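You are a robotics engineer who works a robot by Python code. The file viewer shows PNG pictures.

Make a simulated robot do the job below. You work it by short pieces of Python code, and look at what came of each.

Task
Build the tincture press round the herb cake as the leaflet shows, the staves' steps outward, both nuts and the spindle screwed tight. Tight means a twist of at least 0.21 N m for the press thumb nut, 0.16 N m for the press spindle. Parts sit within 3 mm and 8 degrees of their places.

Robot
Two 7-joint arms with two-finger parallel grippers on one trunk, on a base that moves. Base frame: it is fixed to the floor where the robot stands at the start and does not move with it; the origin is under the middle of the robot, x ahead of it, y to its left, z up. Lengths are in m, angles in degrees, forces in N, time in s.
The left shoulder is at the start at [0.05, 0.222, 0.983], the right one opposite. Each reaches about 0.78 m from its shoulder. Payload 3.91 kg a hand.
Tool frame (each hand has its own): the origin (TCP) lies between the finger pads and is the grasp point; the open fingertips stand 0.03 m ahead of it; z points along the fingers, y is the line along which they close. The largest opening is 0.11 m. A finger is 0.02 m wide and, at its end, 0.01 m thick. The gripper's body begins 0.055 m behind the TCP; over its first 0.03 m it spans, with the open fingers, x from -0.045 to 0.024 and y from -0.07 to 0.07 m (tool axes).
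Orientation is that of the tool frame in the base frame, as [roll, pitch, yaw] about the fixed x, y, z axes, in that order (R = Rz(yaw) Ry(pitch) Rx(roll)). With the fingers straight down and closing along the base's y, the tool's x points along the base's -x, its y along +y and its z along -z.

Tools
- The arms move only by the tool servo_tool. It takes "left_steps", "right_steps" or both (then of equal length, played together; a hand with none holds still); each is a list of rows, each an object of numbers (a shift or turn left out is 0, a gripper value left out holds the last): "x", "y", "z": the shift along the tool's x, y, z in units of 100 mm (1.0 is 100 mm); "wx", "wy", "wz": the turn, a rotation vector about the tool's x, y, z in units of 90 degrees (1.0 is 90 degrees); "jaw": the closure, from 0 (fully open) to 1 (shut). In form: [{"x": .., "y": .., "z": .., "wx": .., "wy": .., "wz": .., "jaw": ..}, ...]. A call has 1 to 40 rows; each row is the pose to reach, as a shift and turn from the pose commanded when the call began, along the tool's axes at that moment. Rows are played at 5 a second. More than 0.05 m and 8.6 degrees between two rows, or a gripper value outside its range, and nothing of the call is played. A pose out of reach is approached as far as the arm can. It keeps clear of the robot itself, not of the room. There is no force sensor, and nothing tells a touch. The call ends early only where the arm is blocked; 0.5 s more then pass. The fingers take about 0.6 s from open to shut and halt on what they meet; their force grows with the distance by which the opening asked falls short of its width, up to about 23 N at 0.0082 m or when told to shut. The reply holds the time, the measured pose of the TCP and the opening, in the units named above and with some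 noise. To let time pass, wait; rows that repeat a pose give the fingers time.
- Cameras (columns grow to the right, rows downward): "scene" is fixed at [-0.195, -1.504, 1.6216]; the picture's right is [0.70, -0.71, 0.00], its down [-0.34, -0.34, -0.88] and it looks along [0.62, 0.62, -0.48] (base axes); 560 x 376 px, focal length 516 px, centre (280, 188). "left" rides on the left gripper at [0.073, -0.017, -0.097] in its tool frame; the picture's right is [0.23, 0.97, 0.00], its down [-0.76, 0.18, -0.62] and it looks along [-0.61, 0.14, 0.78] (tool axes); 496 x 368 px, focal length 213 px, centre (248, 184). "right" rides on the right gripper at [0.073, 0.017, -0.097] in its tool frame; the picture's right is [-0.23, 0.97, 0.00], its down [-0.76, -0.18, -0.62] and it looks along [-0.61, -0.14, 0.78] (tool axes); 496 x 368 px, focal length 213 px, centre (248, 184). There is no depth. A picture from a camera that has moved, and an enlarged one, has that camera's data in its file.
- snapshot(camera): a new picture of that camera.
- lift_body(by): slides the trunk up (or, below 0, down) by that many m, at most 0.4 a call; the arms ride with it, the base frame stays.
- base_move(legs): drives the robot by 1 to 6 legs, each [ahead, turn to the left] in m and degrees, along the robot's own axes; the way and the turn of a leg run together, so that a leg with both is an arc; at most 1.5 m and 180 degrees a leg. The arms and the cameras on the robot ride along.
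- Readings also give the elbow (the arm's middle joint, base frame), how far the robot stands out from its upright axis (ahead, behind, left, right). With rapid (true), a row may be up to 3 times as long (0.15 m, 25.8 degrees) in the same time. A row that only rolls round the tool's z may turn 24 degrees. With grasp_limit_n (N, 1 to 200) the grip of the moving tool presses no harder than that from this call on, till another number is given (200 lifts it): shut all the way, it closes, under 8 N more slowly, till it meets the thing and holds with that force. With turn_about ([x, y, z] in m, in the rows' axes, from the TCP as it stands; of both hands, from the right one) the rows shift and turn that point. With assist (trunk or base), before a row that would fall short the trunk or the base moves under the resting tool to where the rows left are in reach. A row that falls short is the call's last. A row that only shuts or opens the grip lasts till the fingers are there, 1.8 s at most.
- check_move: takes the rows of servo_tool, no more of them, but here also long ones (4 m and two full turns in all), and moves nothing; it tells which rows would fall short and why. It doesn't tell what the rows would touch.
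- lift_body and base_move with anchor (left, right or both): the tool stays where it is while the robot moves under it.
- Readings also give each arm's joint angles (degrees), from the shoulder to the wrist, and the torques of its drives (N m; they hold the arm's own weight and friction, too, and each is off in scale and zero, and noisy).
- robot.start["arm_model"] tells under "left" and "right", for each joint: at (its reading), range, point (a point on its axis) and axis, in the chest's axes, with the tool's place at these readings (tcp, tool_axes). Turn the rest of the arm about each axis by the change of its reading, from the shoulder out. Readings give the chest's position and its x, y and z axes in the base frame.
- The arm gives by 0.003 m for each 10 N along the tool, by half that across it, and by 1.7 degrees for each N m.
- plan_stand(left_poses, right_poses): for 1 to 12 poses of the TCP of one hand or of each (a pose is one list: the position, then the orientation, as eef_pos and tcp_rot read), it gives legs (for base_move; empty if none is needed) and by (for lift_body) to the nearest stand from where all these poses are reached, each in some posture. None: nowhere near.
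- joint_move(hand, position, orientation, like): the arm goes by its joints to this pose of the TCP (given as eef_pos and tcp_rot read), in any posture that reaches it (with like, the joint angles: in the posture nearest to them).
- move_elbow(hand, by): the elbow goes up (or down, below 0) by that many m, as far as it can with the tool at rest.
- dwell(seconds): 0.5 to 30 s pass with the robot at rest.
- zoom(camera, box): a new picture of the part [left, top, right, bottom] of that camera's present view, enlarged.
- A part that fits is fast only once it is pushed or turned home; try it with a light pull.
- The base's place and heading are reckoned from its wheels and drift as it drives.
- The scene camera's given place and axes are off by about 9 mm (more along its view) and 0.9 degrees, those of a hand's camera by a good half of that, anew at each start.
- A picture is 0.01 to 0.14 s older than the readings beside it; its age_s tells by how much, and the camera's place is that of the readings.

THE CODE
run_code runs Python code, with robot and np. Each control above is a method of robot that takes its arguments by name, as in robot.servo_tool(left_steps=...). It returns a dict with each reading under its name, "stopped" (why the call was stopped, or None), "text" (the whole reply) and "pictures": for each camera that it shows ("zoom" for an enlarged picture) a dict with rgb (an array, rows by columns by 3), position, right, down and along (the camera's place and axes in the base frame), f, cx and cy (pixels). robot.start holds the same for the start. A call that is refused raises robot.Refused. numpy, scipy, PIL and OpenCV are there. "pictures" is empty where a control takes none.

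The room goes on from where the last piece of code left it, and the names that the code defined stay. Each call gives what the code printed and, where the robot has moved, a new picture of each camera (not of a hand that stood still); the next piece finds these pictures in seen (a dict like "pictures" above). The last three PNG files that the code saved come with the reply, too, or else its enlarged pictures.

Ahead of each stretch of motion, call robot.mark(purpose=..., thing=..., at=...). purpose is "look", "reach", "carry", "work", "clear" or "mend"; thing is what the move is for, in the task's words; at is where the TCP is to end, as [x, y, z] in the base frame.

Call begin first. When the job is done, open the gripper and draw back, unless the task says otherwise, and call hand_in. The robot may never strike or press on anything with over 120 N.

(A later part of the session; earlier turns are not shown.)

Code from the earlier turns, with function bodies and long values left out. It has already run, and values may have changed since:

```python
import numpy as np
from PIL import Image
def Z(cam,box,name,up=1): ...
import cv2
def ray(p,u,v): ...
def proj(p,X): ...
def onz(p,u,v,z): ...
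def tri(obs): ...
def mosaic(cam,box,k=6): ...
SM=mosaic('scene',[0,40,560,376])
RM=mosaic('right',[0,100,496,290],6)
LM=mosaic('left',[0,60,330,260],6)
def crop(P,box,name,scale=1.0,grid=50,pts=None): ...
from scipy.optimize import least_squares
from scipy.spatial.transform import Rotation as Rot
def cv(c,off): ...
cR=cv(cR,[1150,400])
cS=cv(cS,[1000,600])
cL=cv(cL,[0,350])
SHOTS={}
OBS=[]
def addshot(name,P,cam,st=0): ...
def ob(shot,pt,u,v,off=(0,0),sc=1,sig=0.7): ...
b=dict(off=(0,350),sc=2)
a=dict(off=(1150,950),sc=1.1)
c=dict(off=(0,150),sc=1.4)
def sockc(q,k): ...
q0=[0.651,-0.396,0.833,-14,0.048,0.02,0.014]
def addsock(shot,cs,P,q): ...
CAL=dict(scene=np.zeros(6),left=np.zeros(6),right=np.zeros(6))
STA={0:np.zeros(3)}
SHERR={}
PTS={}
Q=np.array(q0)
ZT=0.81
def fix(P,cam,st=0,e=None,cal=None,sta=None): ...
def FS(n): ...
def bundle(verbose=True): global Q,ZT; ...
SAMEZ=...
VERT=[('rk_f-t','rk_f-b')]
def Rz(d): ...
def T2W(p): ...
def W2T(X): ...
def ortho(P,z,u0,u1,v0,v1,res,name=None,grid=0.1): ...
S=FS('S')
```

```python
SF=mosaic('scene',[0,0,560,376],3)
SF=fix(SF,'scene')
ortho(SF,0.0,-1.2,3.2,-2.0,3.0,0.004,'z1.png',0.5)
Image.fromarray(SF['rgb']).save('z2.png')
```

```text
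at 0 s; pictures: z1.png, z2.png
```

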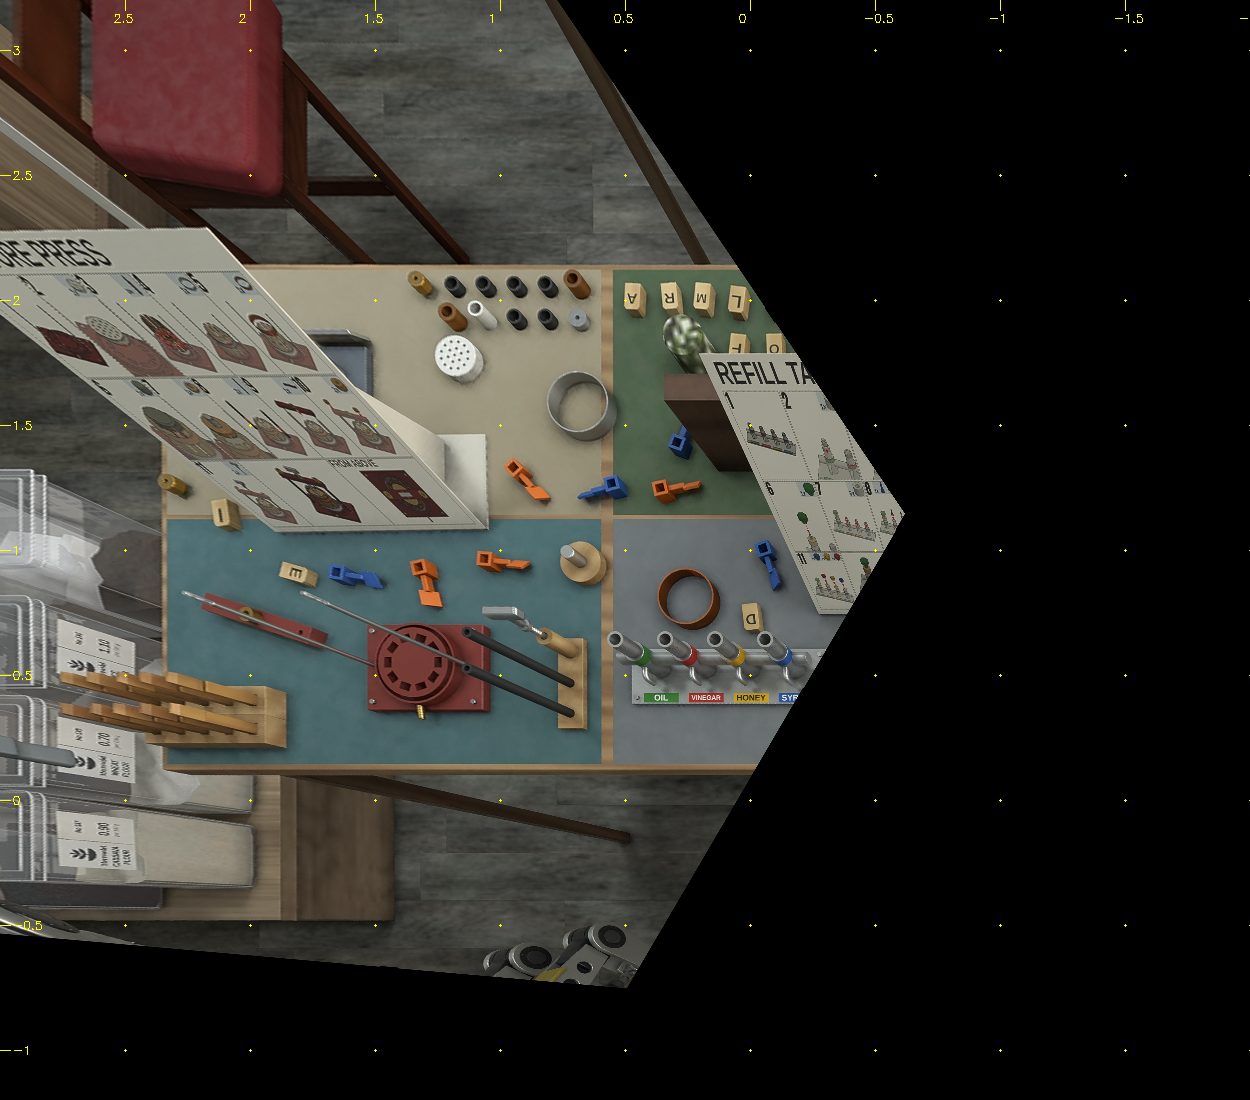

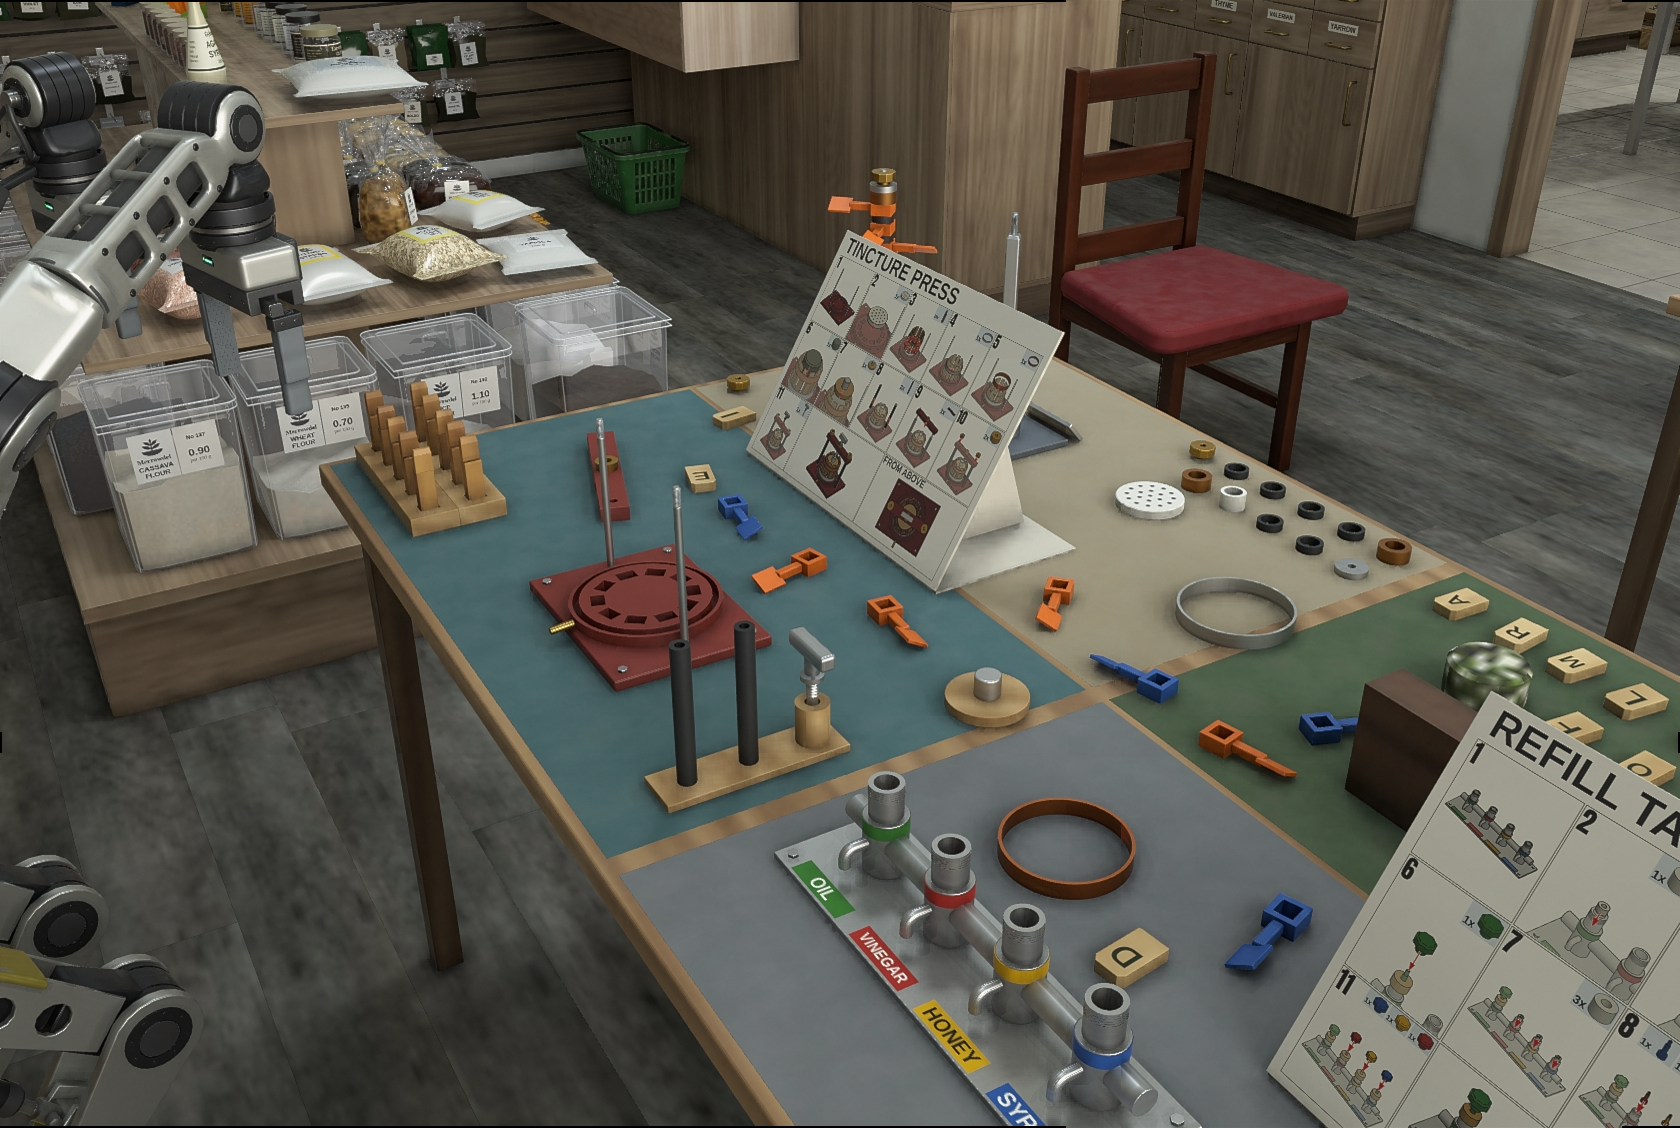

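```python
for box in ([236,119,256,135],[390,142,410,158]):
    z=fix(robot.zoom(camera='scene',box=box)['pictures']['zoom'],'scene')
    if box[0]==236: a,b,c=(219,178),(344,178),(281,174)
    else: a,b,c=(783-560,168),(923-560,168),(855-560,163)
    print(np.linalg.norm(onz(z,*a,ZT+0.018)-onz(z,*b,ZT+0.018)),W2T(onz(z,*c,ZT+0.018)))
RM2=mosaic('right',[0,200,130,368],6)
Image.fromarray(RM2['rgb'][::-1,::-1]).save('z1.png')
LM2=mosaic('left',[0,160,130,368],6)
Image.fromarray(LM2['rgb'][::-1,::-1]).save('z2.png')
crop(SM,[2700,900,3360,2016],'z3.png',1.2)
```

```text
0.032264571541262305 [0.363  0.5011 0.8195]
0.032877391695413274 [0.7635 0.0082 0.8195]
at 0 s; pictures: z1.png, z2.png, z3.png
```

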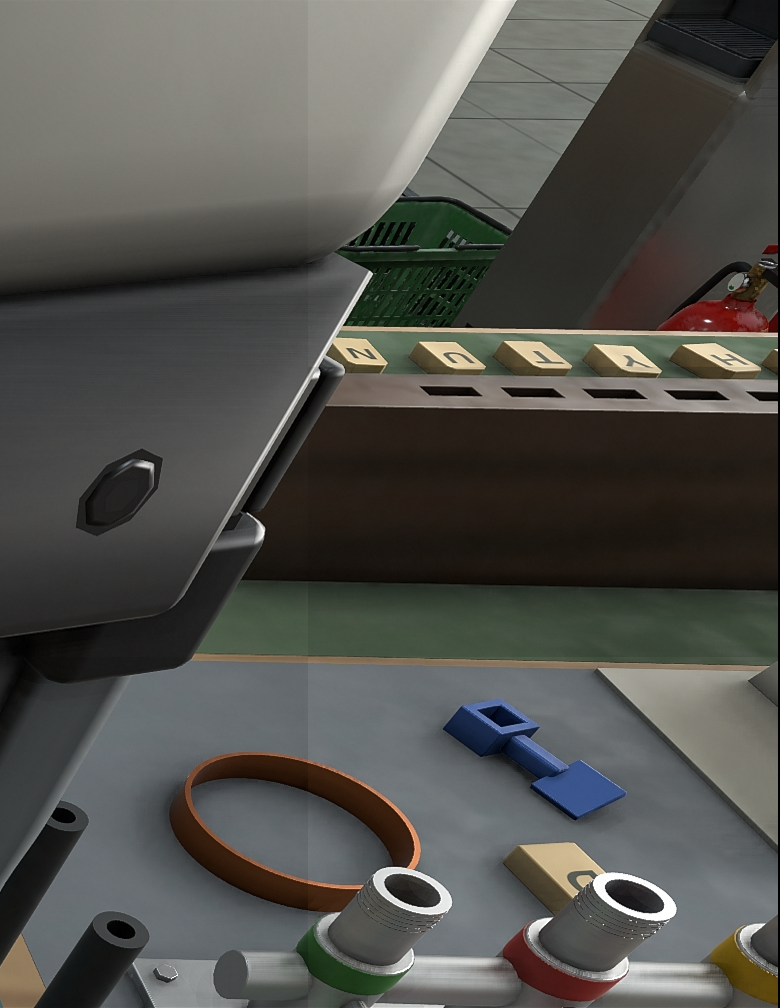

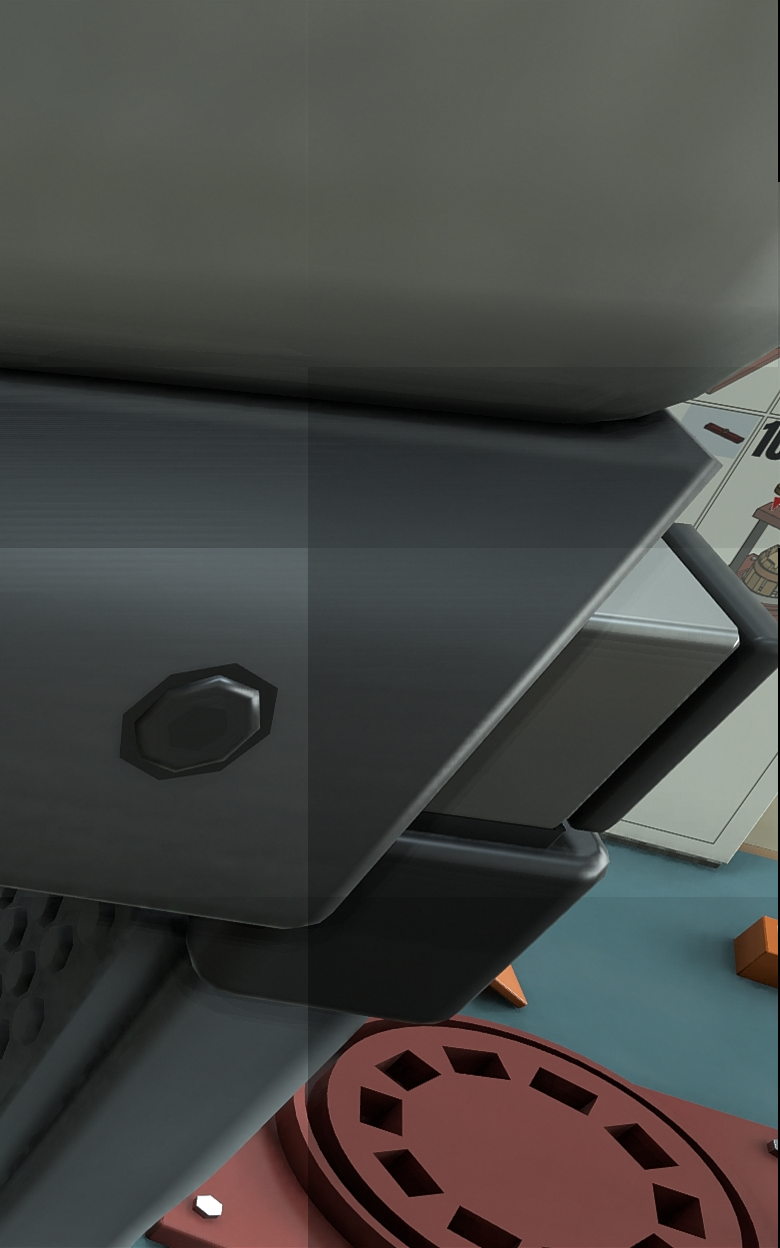

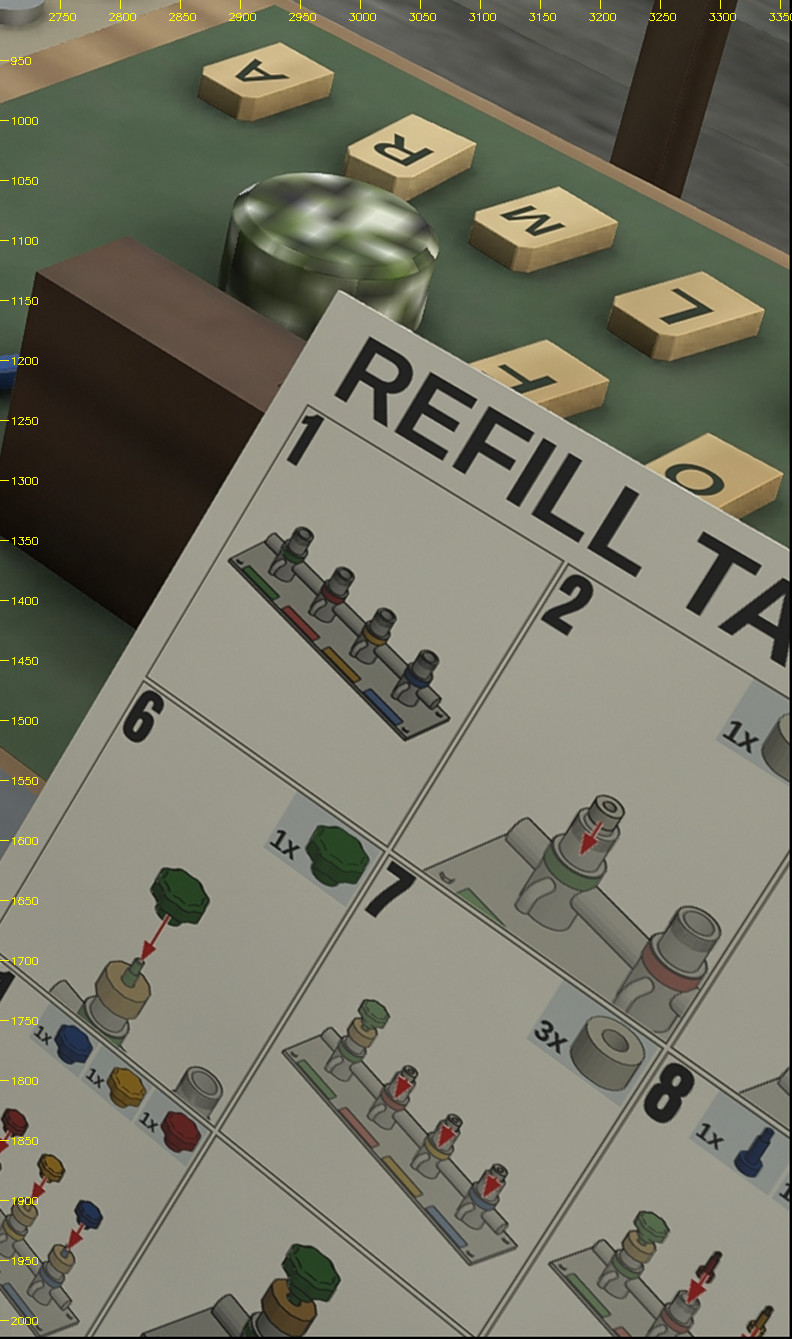

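```python
def ony(p,u,v,y):
    d=ray(p,u,v); return p['position']+d*(y-p['position'][1])/d[1]
for y in (-0.1,-0.15,-0.2,-0.25):
    k1=ony(SF,160,1035,y); d=ray(SF,66,925); k2=SF['position']+d*(k1[2]-SF['position'][2])/d[2]
    print(k1,k2)
def onu(p,a,b,u):
    d=Rz(-Q[3])@ray(p,a,b);o=W2T(p['position']);return o+d*(u-o[0])/d[0]
def onv(p,a,b,v):
    d=Rz(-Q[3])@ray(p,a,b);o=W2T(p['position']);return o+d*(v-o[1])/d[1]
print('leaflet top',onv(SF,1063,331,-0.11),onv(SF,848,231,0.32))
print('shelf floor corner',W2T(onz(SF,114,716,0)),W2T(onz(SF,380,648,0)))
print('shelf top corner', onu(SF,83,610,-0.48), onu(SF,618,272,1.0))
print('table leg',W2T(onz(SF,448,968,0)))
print('chair leg',W2T(onz(SF,1278,468,0)))
print('cam',W2T(SF['position']))
print('rod tips',onu(S,1200,598,0),onu(S,1353,735,0),'feet',onu(S,1221,892,0))
print('cake top',[W2T(onz(S,2980,1085,z)) for z in (0.835,0.845,0.855)])
print('brown box',onu(S,2730,1127,0.403),onv(S,2805,1098,-0.58))
LF=fix(mosaic('left',[0,0,496,368],3),'left');RF=fix(mosaic('right',[0,0,496,368],3),'right')
a=ortho(LF,0.0,-1.2,1.0,-2.0,2.0,0.004,None,0.5);b=ortho(RF,0.0,-1.2,1.0,-2.0,2.0,0.004,None,0.5)
Image.fromarray(np.vstack([a,b])).save('z1.png')
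Image.fromarray(LF['rgb'][::-1,::-1]).save('z2.png')
Image.fromarray(RF['rgb'][::-1,::-1]).save('z3.png')
```

```text
[ 0.1817 -0.1     0.3458] [0.1821 0.1529 0.3458]
[ 0.1685 -0.15    0.3911] [0.1689 0.0939 0.3911]
[ 0.1552 -0.2     0.4364] [0.1556 0.0349 0.4364]
[ 0.1419 -0.25    0.4817] [ 0.1423 -0.0241  0.4817]
leaflet top [ 0.4308 -0.11    1.0689] [0.4304 0.32   1.063 ]
shelf floor corner [-0.4786  1.4343  0.    ] [0.0121 1.4234 0.    ]
shelf top corner [-0.48    1.5813  0.1527] [1.     2.4835 0.3114]
table leg [-0.154  0.483  0.   ]
chair leg [2.1556 1.1443 0.    ]
cam [-0.5291 -1.2915  1.6189]
rod tips [0.     0.0906 0.9902] [ 0.     -0.0923  0.989 ] feet [0.     0.0938 0.8175]
cake top [array([ 0.632 , -0.5325,  0.835 ]), array([ 0.6172, -0.5422,  0.845 ]), array([ 0.6024, -0.5519,  0.855 ])]
brown box [ 0.403  -0.5747  0.9103] [ 0.4407 -0.58    0.9154]
at 0 s; pictures: z1.png, z2.png, z3.png
```

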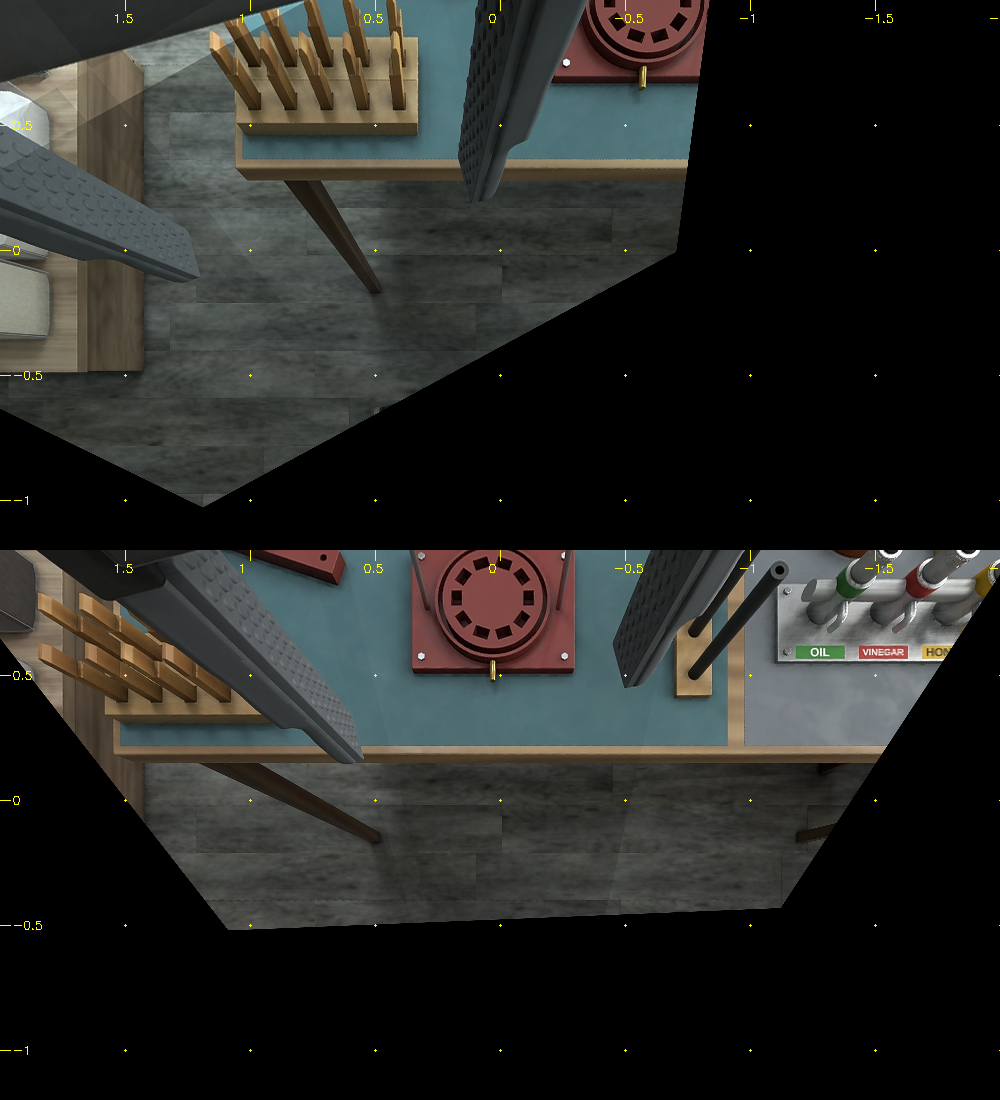

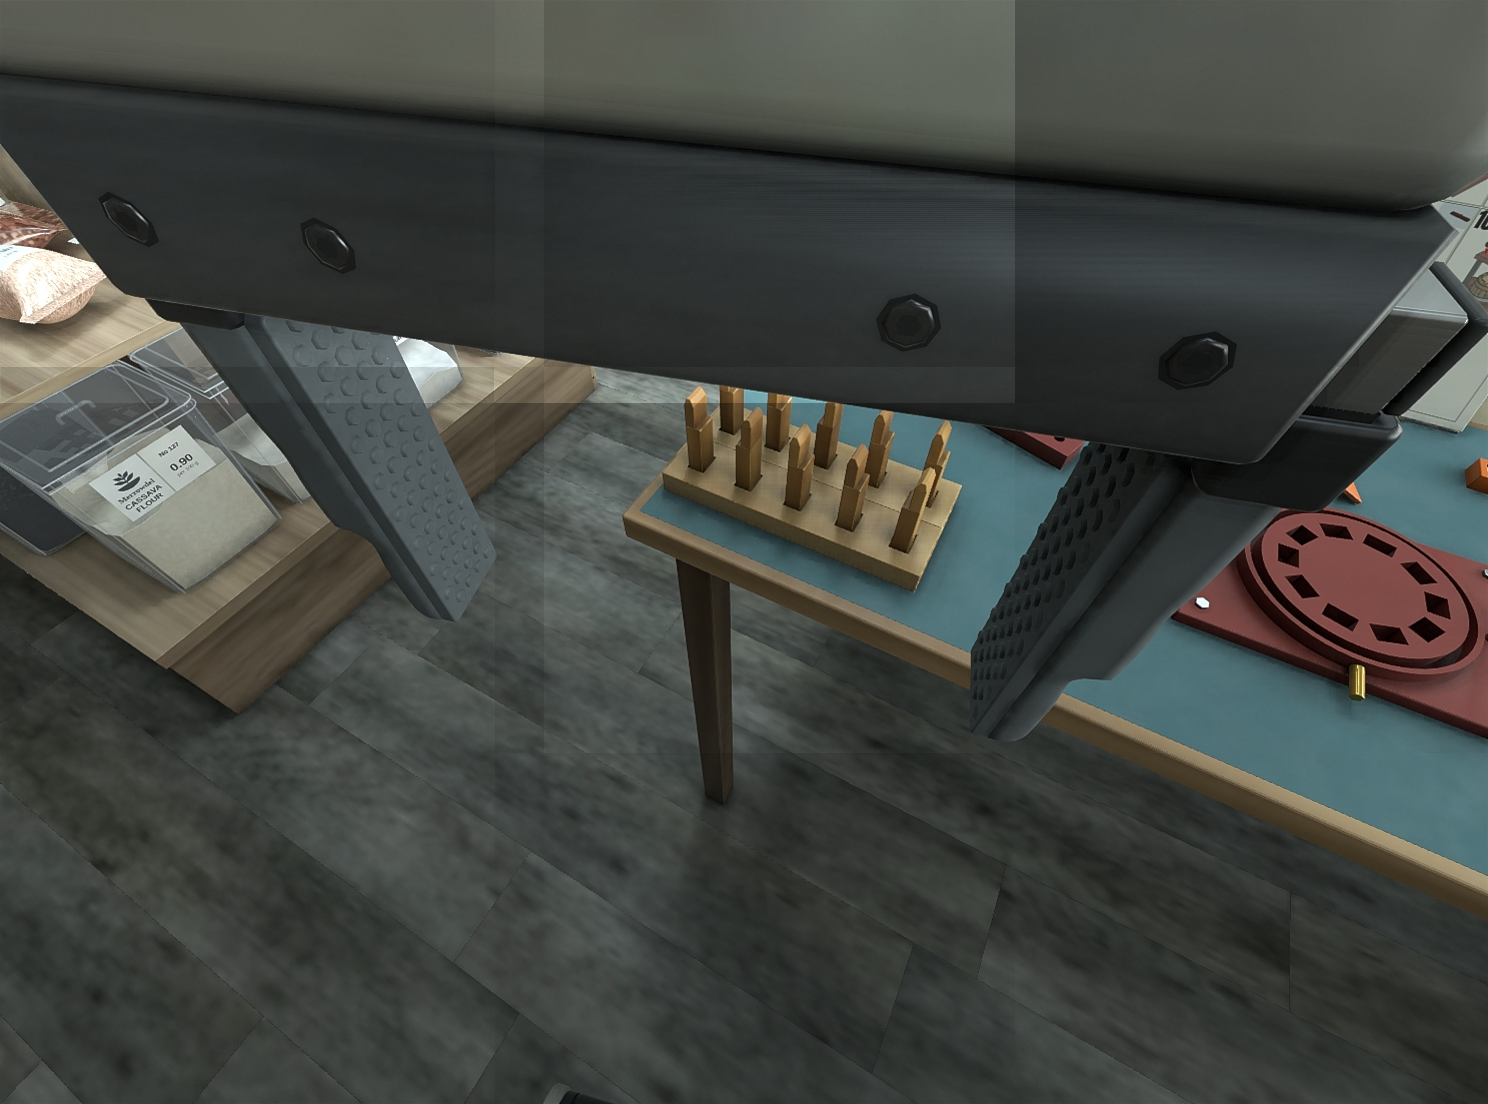

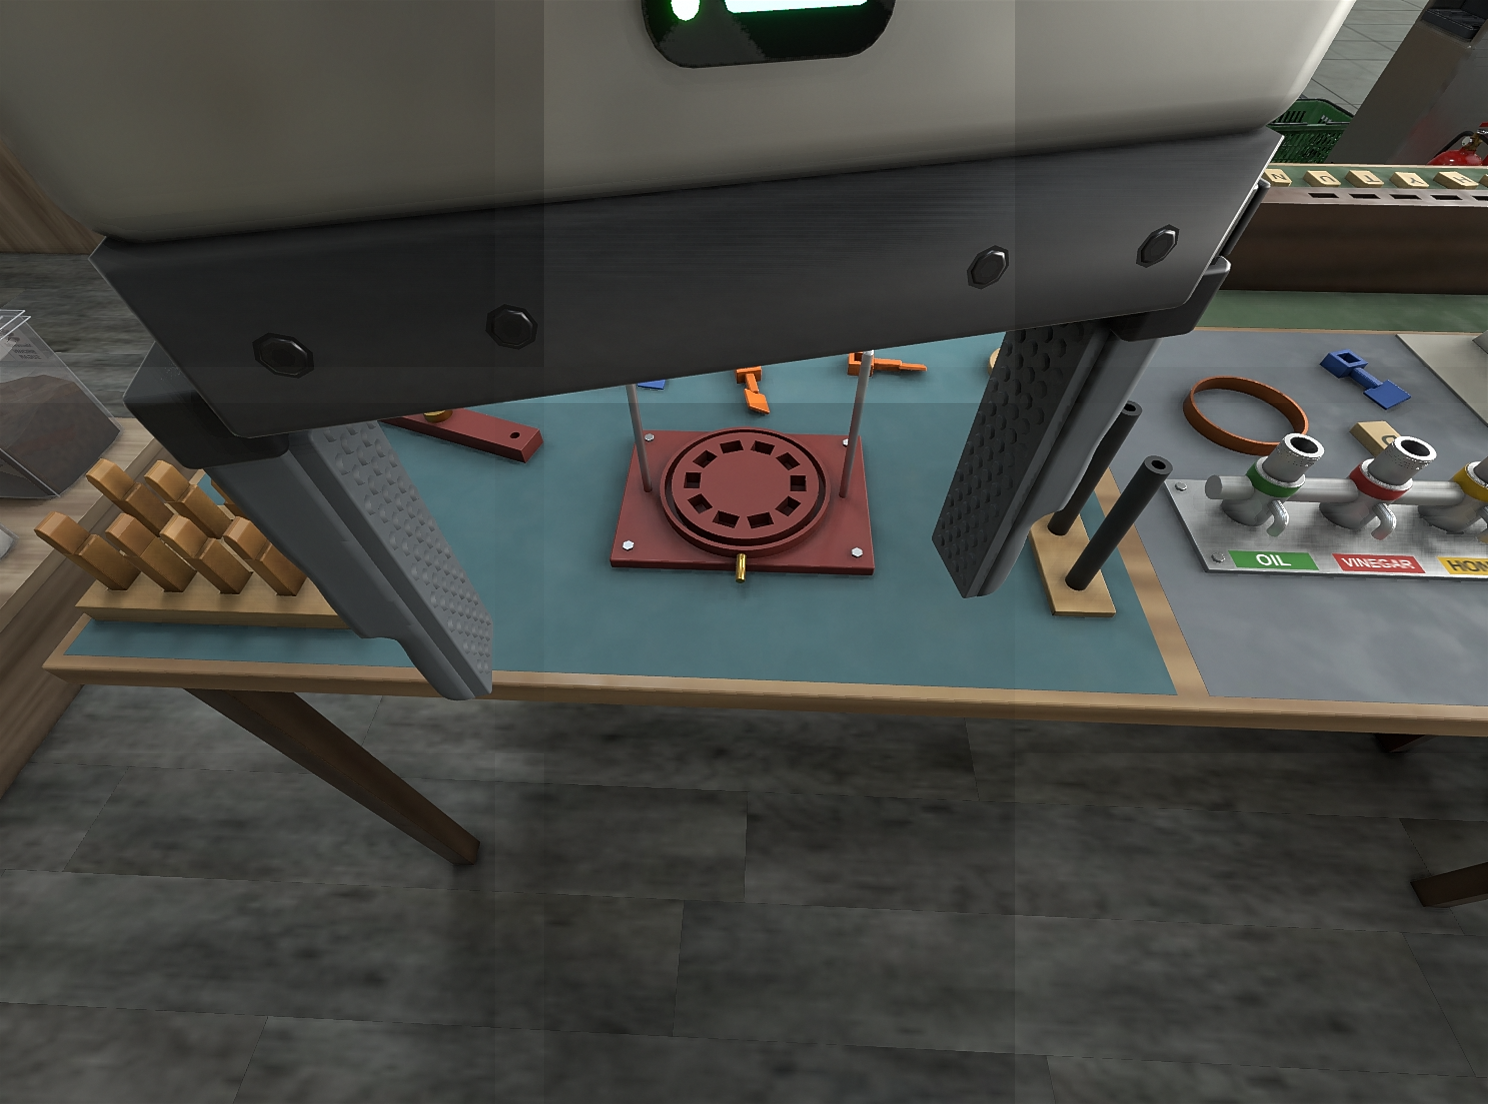

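```python
L=FS('L0');R_=FS('R0');S=FS('S')
def cp(u,v,off,sc): return (u/sc+off[0],v/sc+off[1])
a=((600,450),2.5);b=((1000,600),1.8)
def t2(s,l): X,e=tri([(S,*cp(*s,*a)),(L,*cp(*l,*b))]);return W2T(X),e
print('A0 foot front -v',t2((607,830),(288,254)))
print('A0 seam front -v',t2((583,644),(248,398)))
print('A0 taper start front -v',t2((570,557),(222,488)))
print('A0 top front',t2((565,523),(229,503)))
print('B0 step front',t2((822,590),(170,562)))
print('B0 top front',t2((800,462),(174,683)))
print('A0 foot back',W2T(onz(S,*cp(694,810,*a),0.8235)))
for nm,pt in (('A0',(288,252)),('A0',(359,279)),('A1',(486,329)),('A1',(552,355)),('A2',(675,404)),('A2',(738,429)),('A3',(856,476)),('A3',(915,499)),('A4',(1026,543)),('A4',(1082,565)),('B0',(207,417)),('B1',(398,487)),('B2',(577,553)),('B3',(749,617)),('B3',(808,639)),('B4',(913,678)),('B4',(969,698))):
    print(nm,W2T(onz(L,*cp(*pt,*b),0.8235)))
crop(SM,[2150,650,2700,1100],'z1.png',2.5)
crop(SM,[1850,1050,2350,1600],'z2.png',2.2)
# gripper body in tool axes
def toolpose(r,h): return np.array(r[h+'_eef_pos']),Rot.from_euler('xyz',r[h+'_tcp_rot'],degrees=True).as_matrix()
p,Rm=toolpose(robot.start,'right')
for (u,v) in ((90,255),(1283,135),(232,436),(1188,303),(283,354),(1158,245)):
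    d=Rm.T@ray(RF,1488-u,1104-v);o=Rm.T@(RF['position']-p);print(o+d*(0.024-o[0])/d[0])
for (u,v,y) in ((492,694,.055),(493,628,.055),(966,597,-.055),(933,540,-.055)):
    d=Rm.T@ray(RF,1488-u,1104-v);o=Rm.T@(RF['position']-p);print('tip',o+d*(y-o[1])/d[1],o+d*(0.03-o[2])/d[2])
```

```text
A0 foot front -v (array([-0.1388,  0.3132,  0.8237]), [array([ 0. , -0.1]), array([ 0. , -0.1])])
A0 seam front -v (array([-0.1379,  0.3149,  0.8696]), [array([-0.1,  0.1]), array([-0.1,  0.2])])
A0 taper start front -v (array([-0.1367,  0.3155,  0.8922]), [array([ 1.5, -2.5]), array([ 1. , -4.5])])
A0 top front (array([-0.1373,  0.3178,  0.8982]), [array([-0.1,  0.1]), array([-0. ,  0.2])])
B0 step front (array([-0.0823,  0.3157,  0.8691]), [array([-0.6,  1. ]), array([-0.4,  1.6])])
B0 top front (array([-0.0808,  0.3246,  0.8979]), [array([-0.,  0.]), array([-0.,  0.])])
A0 foot back [-0.1184  0.3135  0.8235]
A0 [-0.1391  0.313   0.8235]
A0 [-0.1394  0.3294  0.8235]
A1 [-0.1394  0.3598  0.8235]
A1 [-0.1395  0.3759  0.8235]
A2 [-0.1394  0.4069  0.8235]
A2 [-0.1394  0.4232  0.8235]
A3 [-0.1393  0.4545  0.8235]
A3 [-0.1394  0.4705  0.8235]
A4 [-0.1394  0.5014  0.8235]
A4 [-0.1394  0.5174  0.8235]
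B0 [-0.0832  0.3128  0.8235]
B1 [-0.0834  0.3602  0.8235]
B2 [-0.0835  0.4068  0.8235]
B3 [-0.0833  0.4539  0.8235]
B3 [-0.0833  0.4706  0.8235]
B4 [-0.0832  0.501   0.8235]
B4 [-0.0835  0.5174  0.8235]
[ 0.024   0.056  -0.0774]
[ 0.024  -0.0495 -0.0773]
[ 0.024   0.0565 -0.0594]
[ 0.024  -0.05   -0.0592]
[ 0.024   0.0477 -0.0674]
[ 0.024  -0.0413 -0.0673]
tip [0.0147 0.055  0.0171] [0.0074 0.059  0.03  ]
tip [-0.0012  0.055   0.0171] [-0.0101  0.059   0.03  ]
tip [ 0.0072 -0.055   0.0299] [ 0.0071 -0.0551  0.03  ]
tip [-0.0125 -0.055   0.031 ] [-0.0117 -0.0544  0.03  ]
at 0 s; pictures: z1.png, z2.png
```

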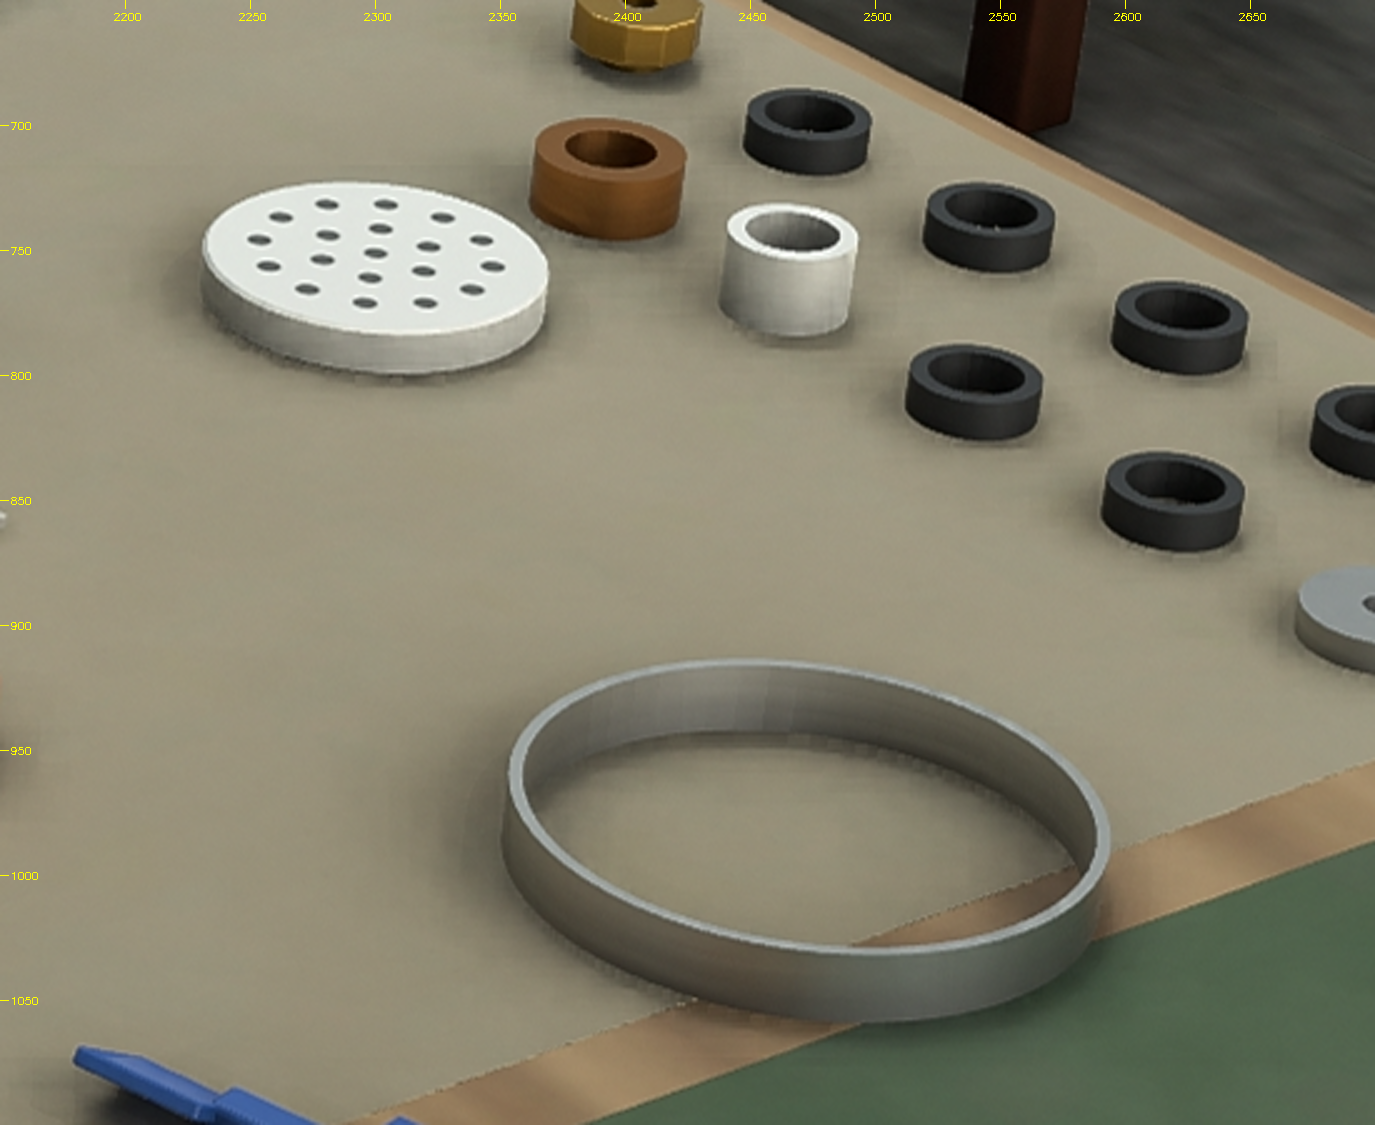

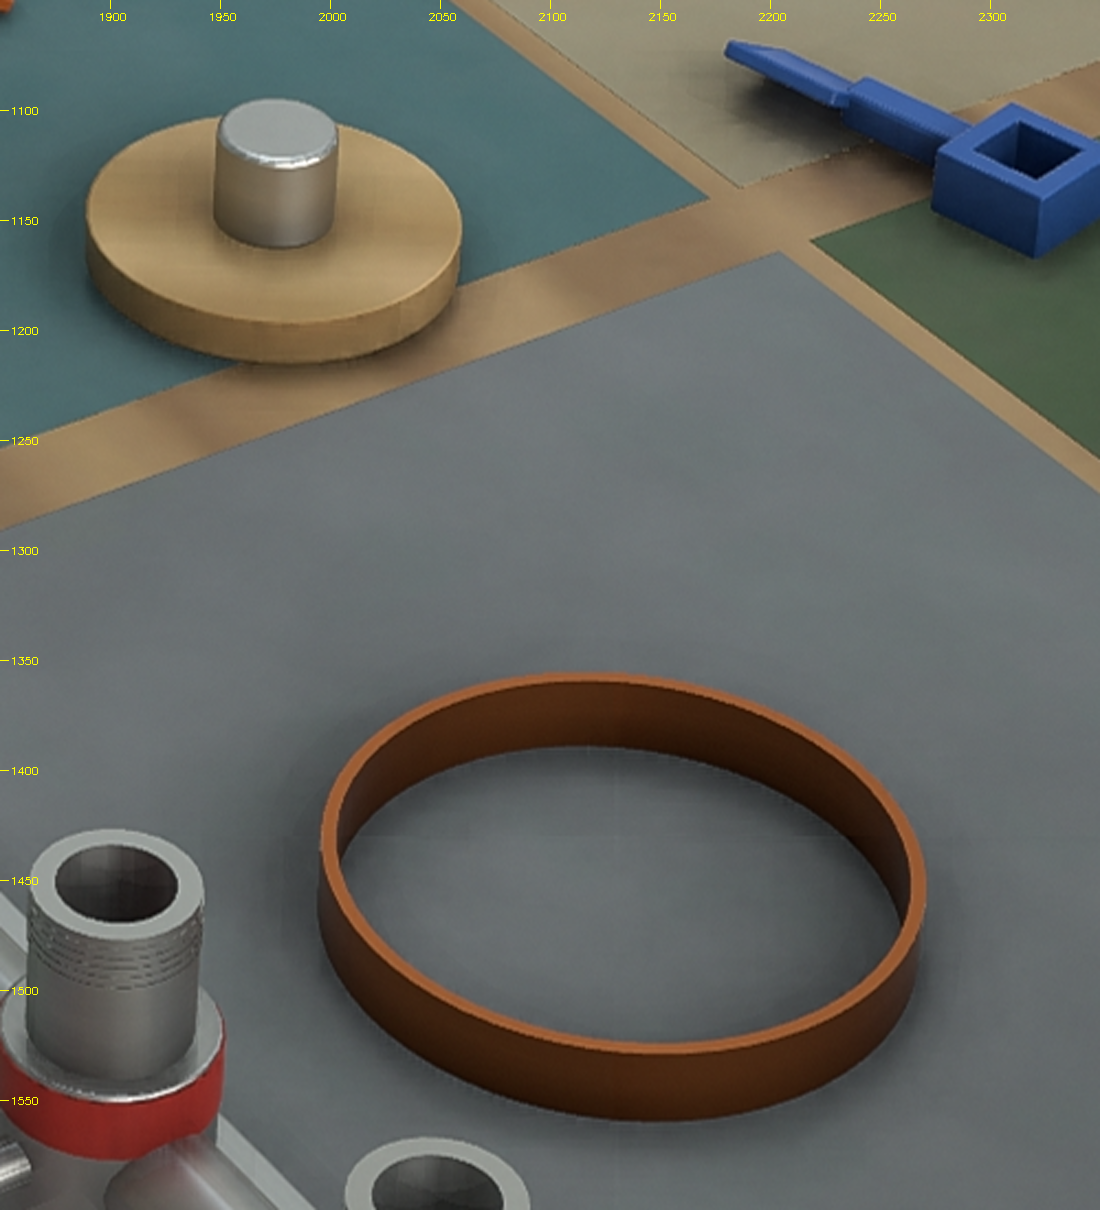

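```python
def circfit(P,pts,z):
    X=np.array([W2T(onz(P,u,v,z))[:2] for u,v in pts])
    A=np.c_[2*X,np.ones(len(X))];s=np.linalg.lstsq(A,(X**2).sum(1),rcond=None)[0]
    r=np.sqrt(s[2]+s[0]**2+s[1]**2);return s[:2],r,np.abs(np.linalg.norm(X-s[:2],axis=1)-r).max()
def cyl(P,top,bot,z0=None):
    z0=ZT if z0 is None else z0
    def res(x):
        return [np.linalg.norm(W2T(onz(P,u,v,z0+x[3]))[:2]-x[:2])-x[2] for u,v in top]+[np.linalg.norm(W2T(onz(P,u,v,z0))[:2]-x[:2])-x[2] for u,v in bot]
    c,r,_=circfit(P,top,z0+0.015);s=least_squares(res,[*c,r,0.015]);return s.x,np.abs(s.fun).max()
a=((2150,650),2.5);b=((1850,1050),2.2)
C=lambda l,a:[cp(*p,*a) for p in l]
print('strainer',cyl(S,C([(203,245),(350,182),(549,272),(400,333),(260,305),(480,207)],a),C([(400,373),(300,360),(500,355)],a)))
g=cyl(S,C([(508,772),(740,658),(1110,838),(880,957),(600,683),(1000,720)],a),C([(880,1022),(700,998),(1020,993)],a));print('grey',g)
print('grey inner',circfit(S,C([(522,772),(740,667),(1097,838),(880,947)],a),ZT+g[0][3]))
g=cyl(S,C([(321,835),(590,672),(927,885),(660,1054),(420,712),(830,742)],b),C([(660,1121),(450,1073),(820,1085)],b));print('copper',g)
print('copper inner',circfit(S,C([(337,835),(590,682),(911,885),(660,1042)],b),ZT+g[0][3]))
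g=cyl(S,C([(86,215),(462,228),(280,322),(150,295),(400,298),(170,128)],b),C([(280,363),(170,344),(400,337)],b));print('follower',g)
print('knob',cyl(S,C([(216,135),(339,137),(277,98),(277,168)],b),C([(275,247),(235,238),(315,238)],b),ZT+g[0][3]))
crop(RM,[200,0,2976,1140],'z1.png',0.5)
RG=mosaic('right',[0,110,496,330],6);LG=mosaic('left',[0,100,496,330],6)
def tiles(P,cs,name,h=70,sc=3):
    ims=[crop(P,[max(0,u-h),max(0,v-h),max(0,u-h)+2*h,max(0,v-h)+2*h],None,sc,20) for u,v in cs]
    while len(ims)%4: ims.append(np.zeros_like(ims[0]))
    Image.fromarray(np.vstack([np.hstack(ims[i:i+4]) for i in range(0,len(ims),4)])).save(name)
    print([(max(0,u-h),max(0,v-h)) for u,v in cs])
f=lambda l,y0:[(int((1488-u)*2),int((1104-v)*2-y0*6)) for u,v in l]
tiles(RG,f([(283,354),(511,326),(988,267),(1158,245),(475,680),(490,630),(970,580),(940,540)],110),'z1.png',60,3)
tiles(LG,f([(127,219),(327,245),(909,322),(1197,360),(450,600),(490,555),(990,725),(975,660)],100),'z2.png',60,3)
```

```text
strainer (array([ 0.6218, -0.0585,  0.0404,  0.0103]), np.float64(0.00045548788258844425))
grey (array([ 0.5234, -0.3086,  0.0605,  0.0152]), np.float64(0.0010840408524230571))
grey inner (array([ 0.5239, -0.3085]), np.float64(0.05757695605248981), np.float64(0.00023436085524556477))
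copper (array([ 0.1382, -0.523 ,  0.0554,  0.0153]), np.float64(0.0008154995667296605))
copper inner (array([ 0.1383, -0.5227]), np.float64(0.05256894911959491), np.float64(0.00014948655368158398))
follower (array([ 0.2103, -0.3081,  0.04  ,  0.0102]), np.float64(0.0008039198446701257))
knob (array([ 0.2118, -0.3066,  0.0134,  0.0201]), np.float64(0.00042275349610378793))
[(2350, 780), (1894, 836), (940, 954), (600, 998), (1966, 128), (1936, 228), (976, 328), (1036, 408)]
[(2662, 1110), (2262, 1058), (1098, 904), (522, 828), (2016, 348), (1936, 438), (936, 98), (966, 228)]
at 0 s; pictures: z1.png, z2.png
```

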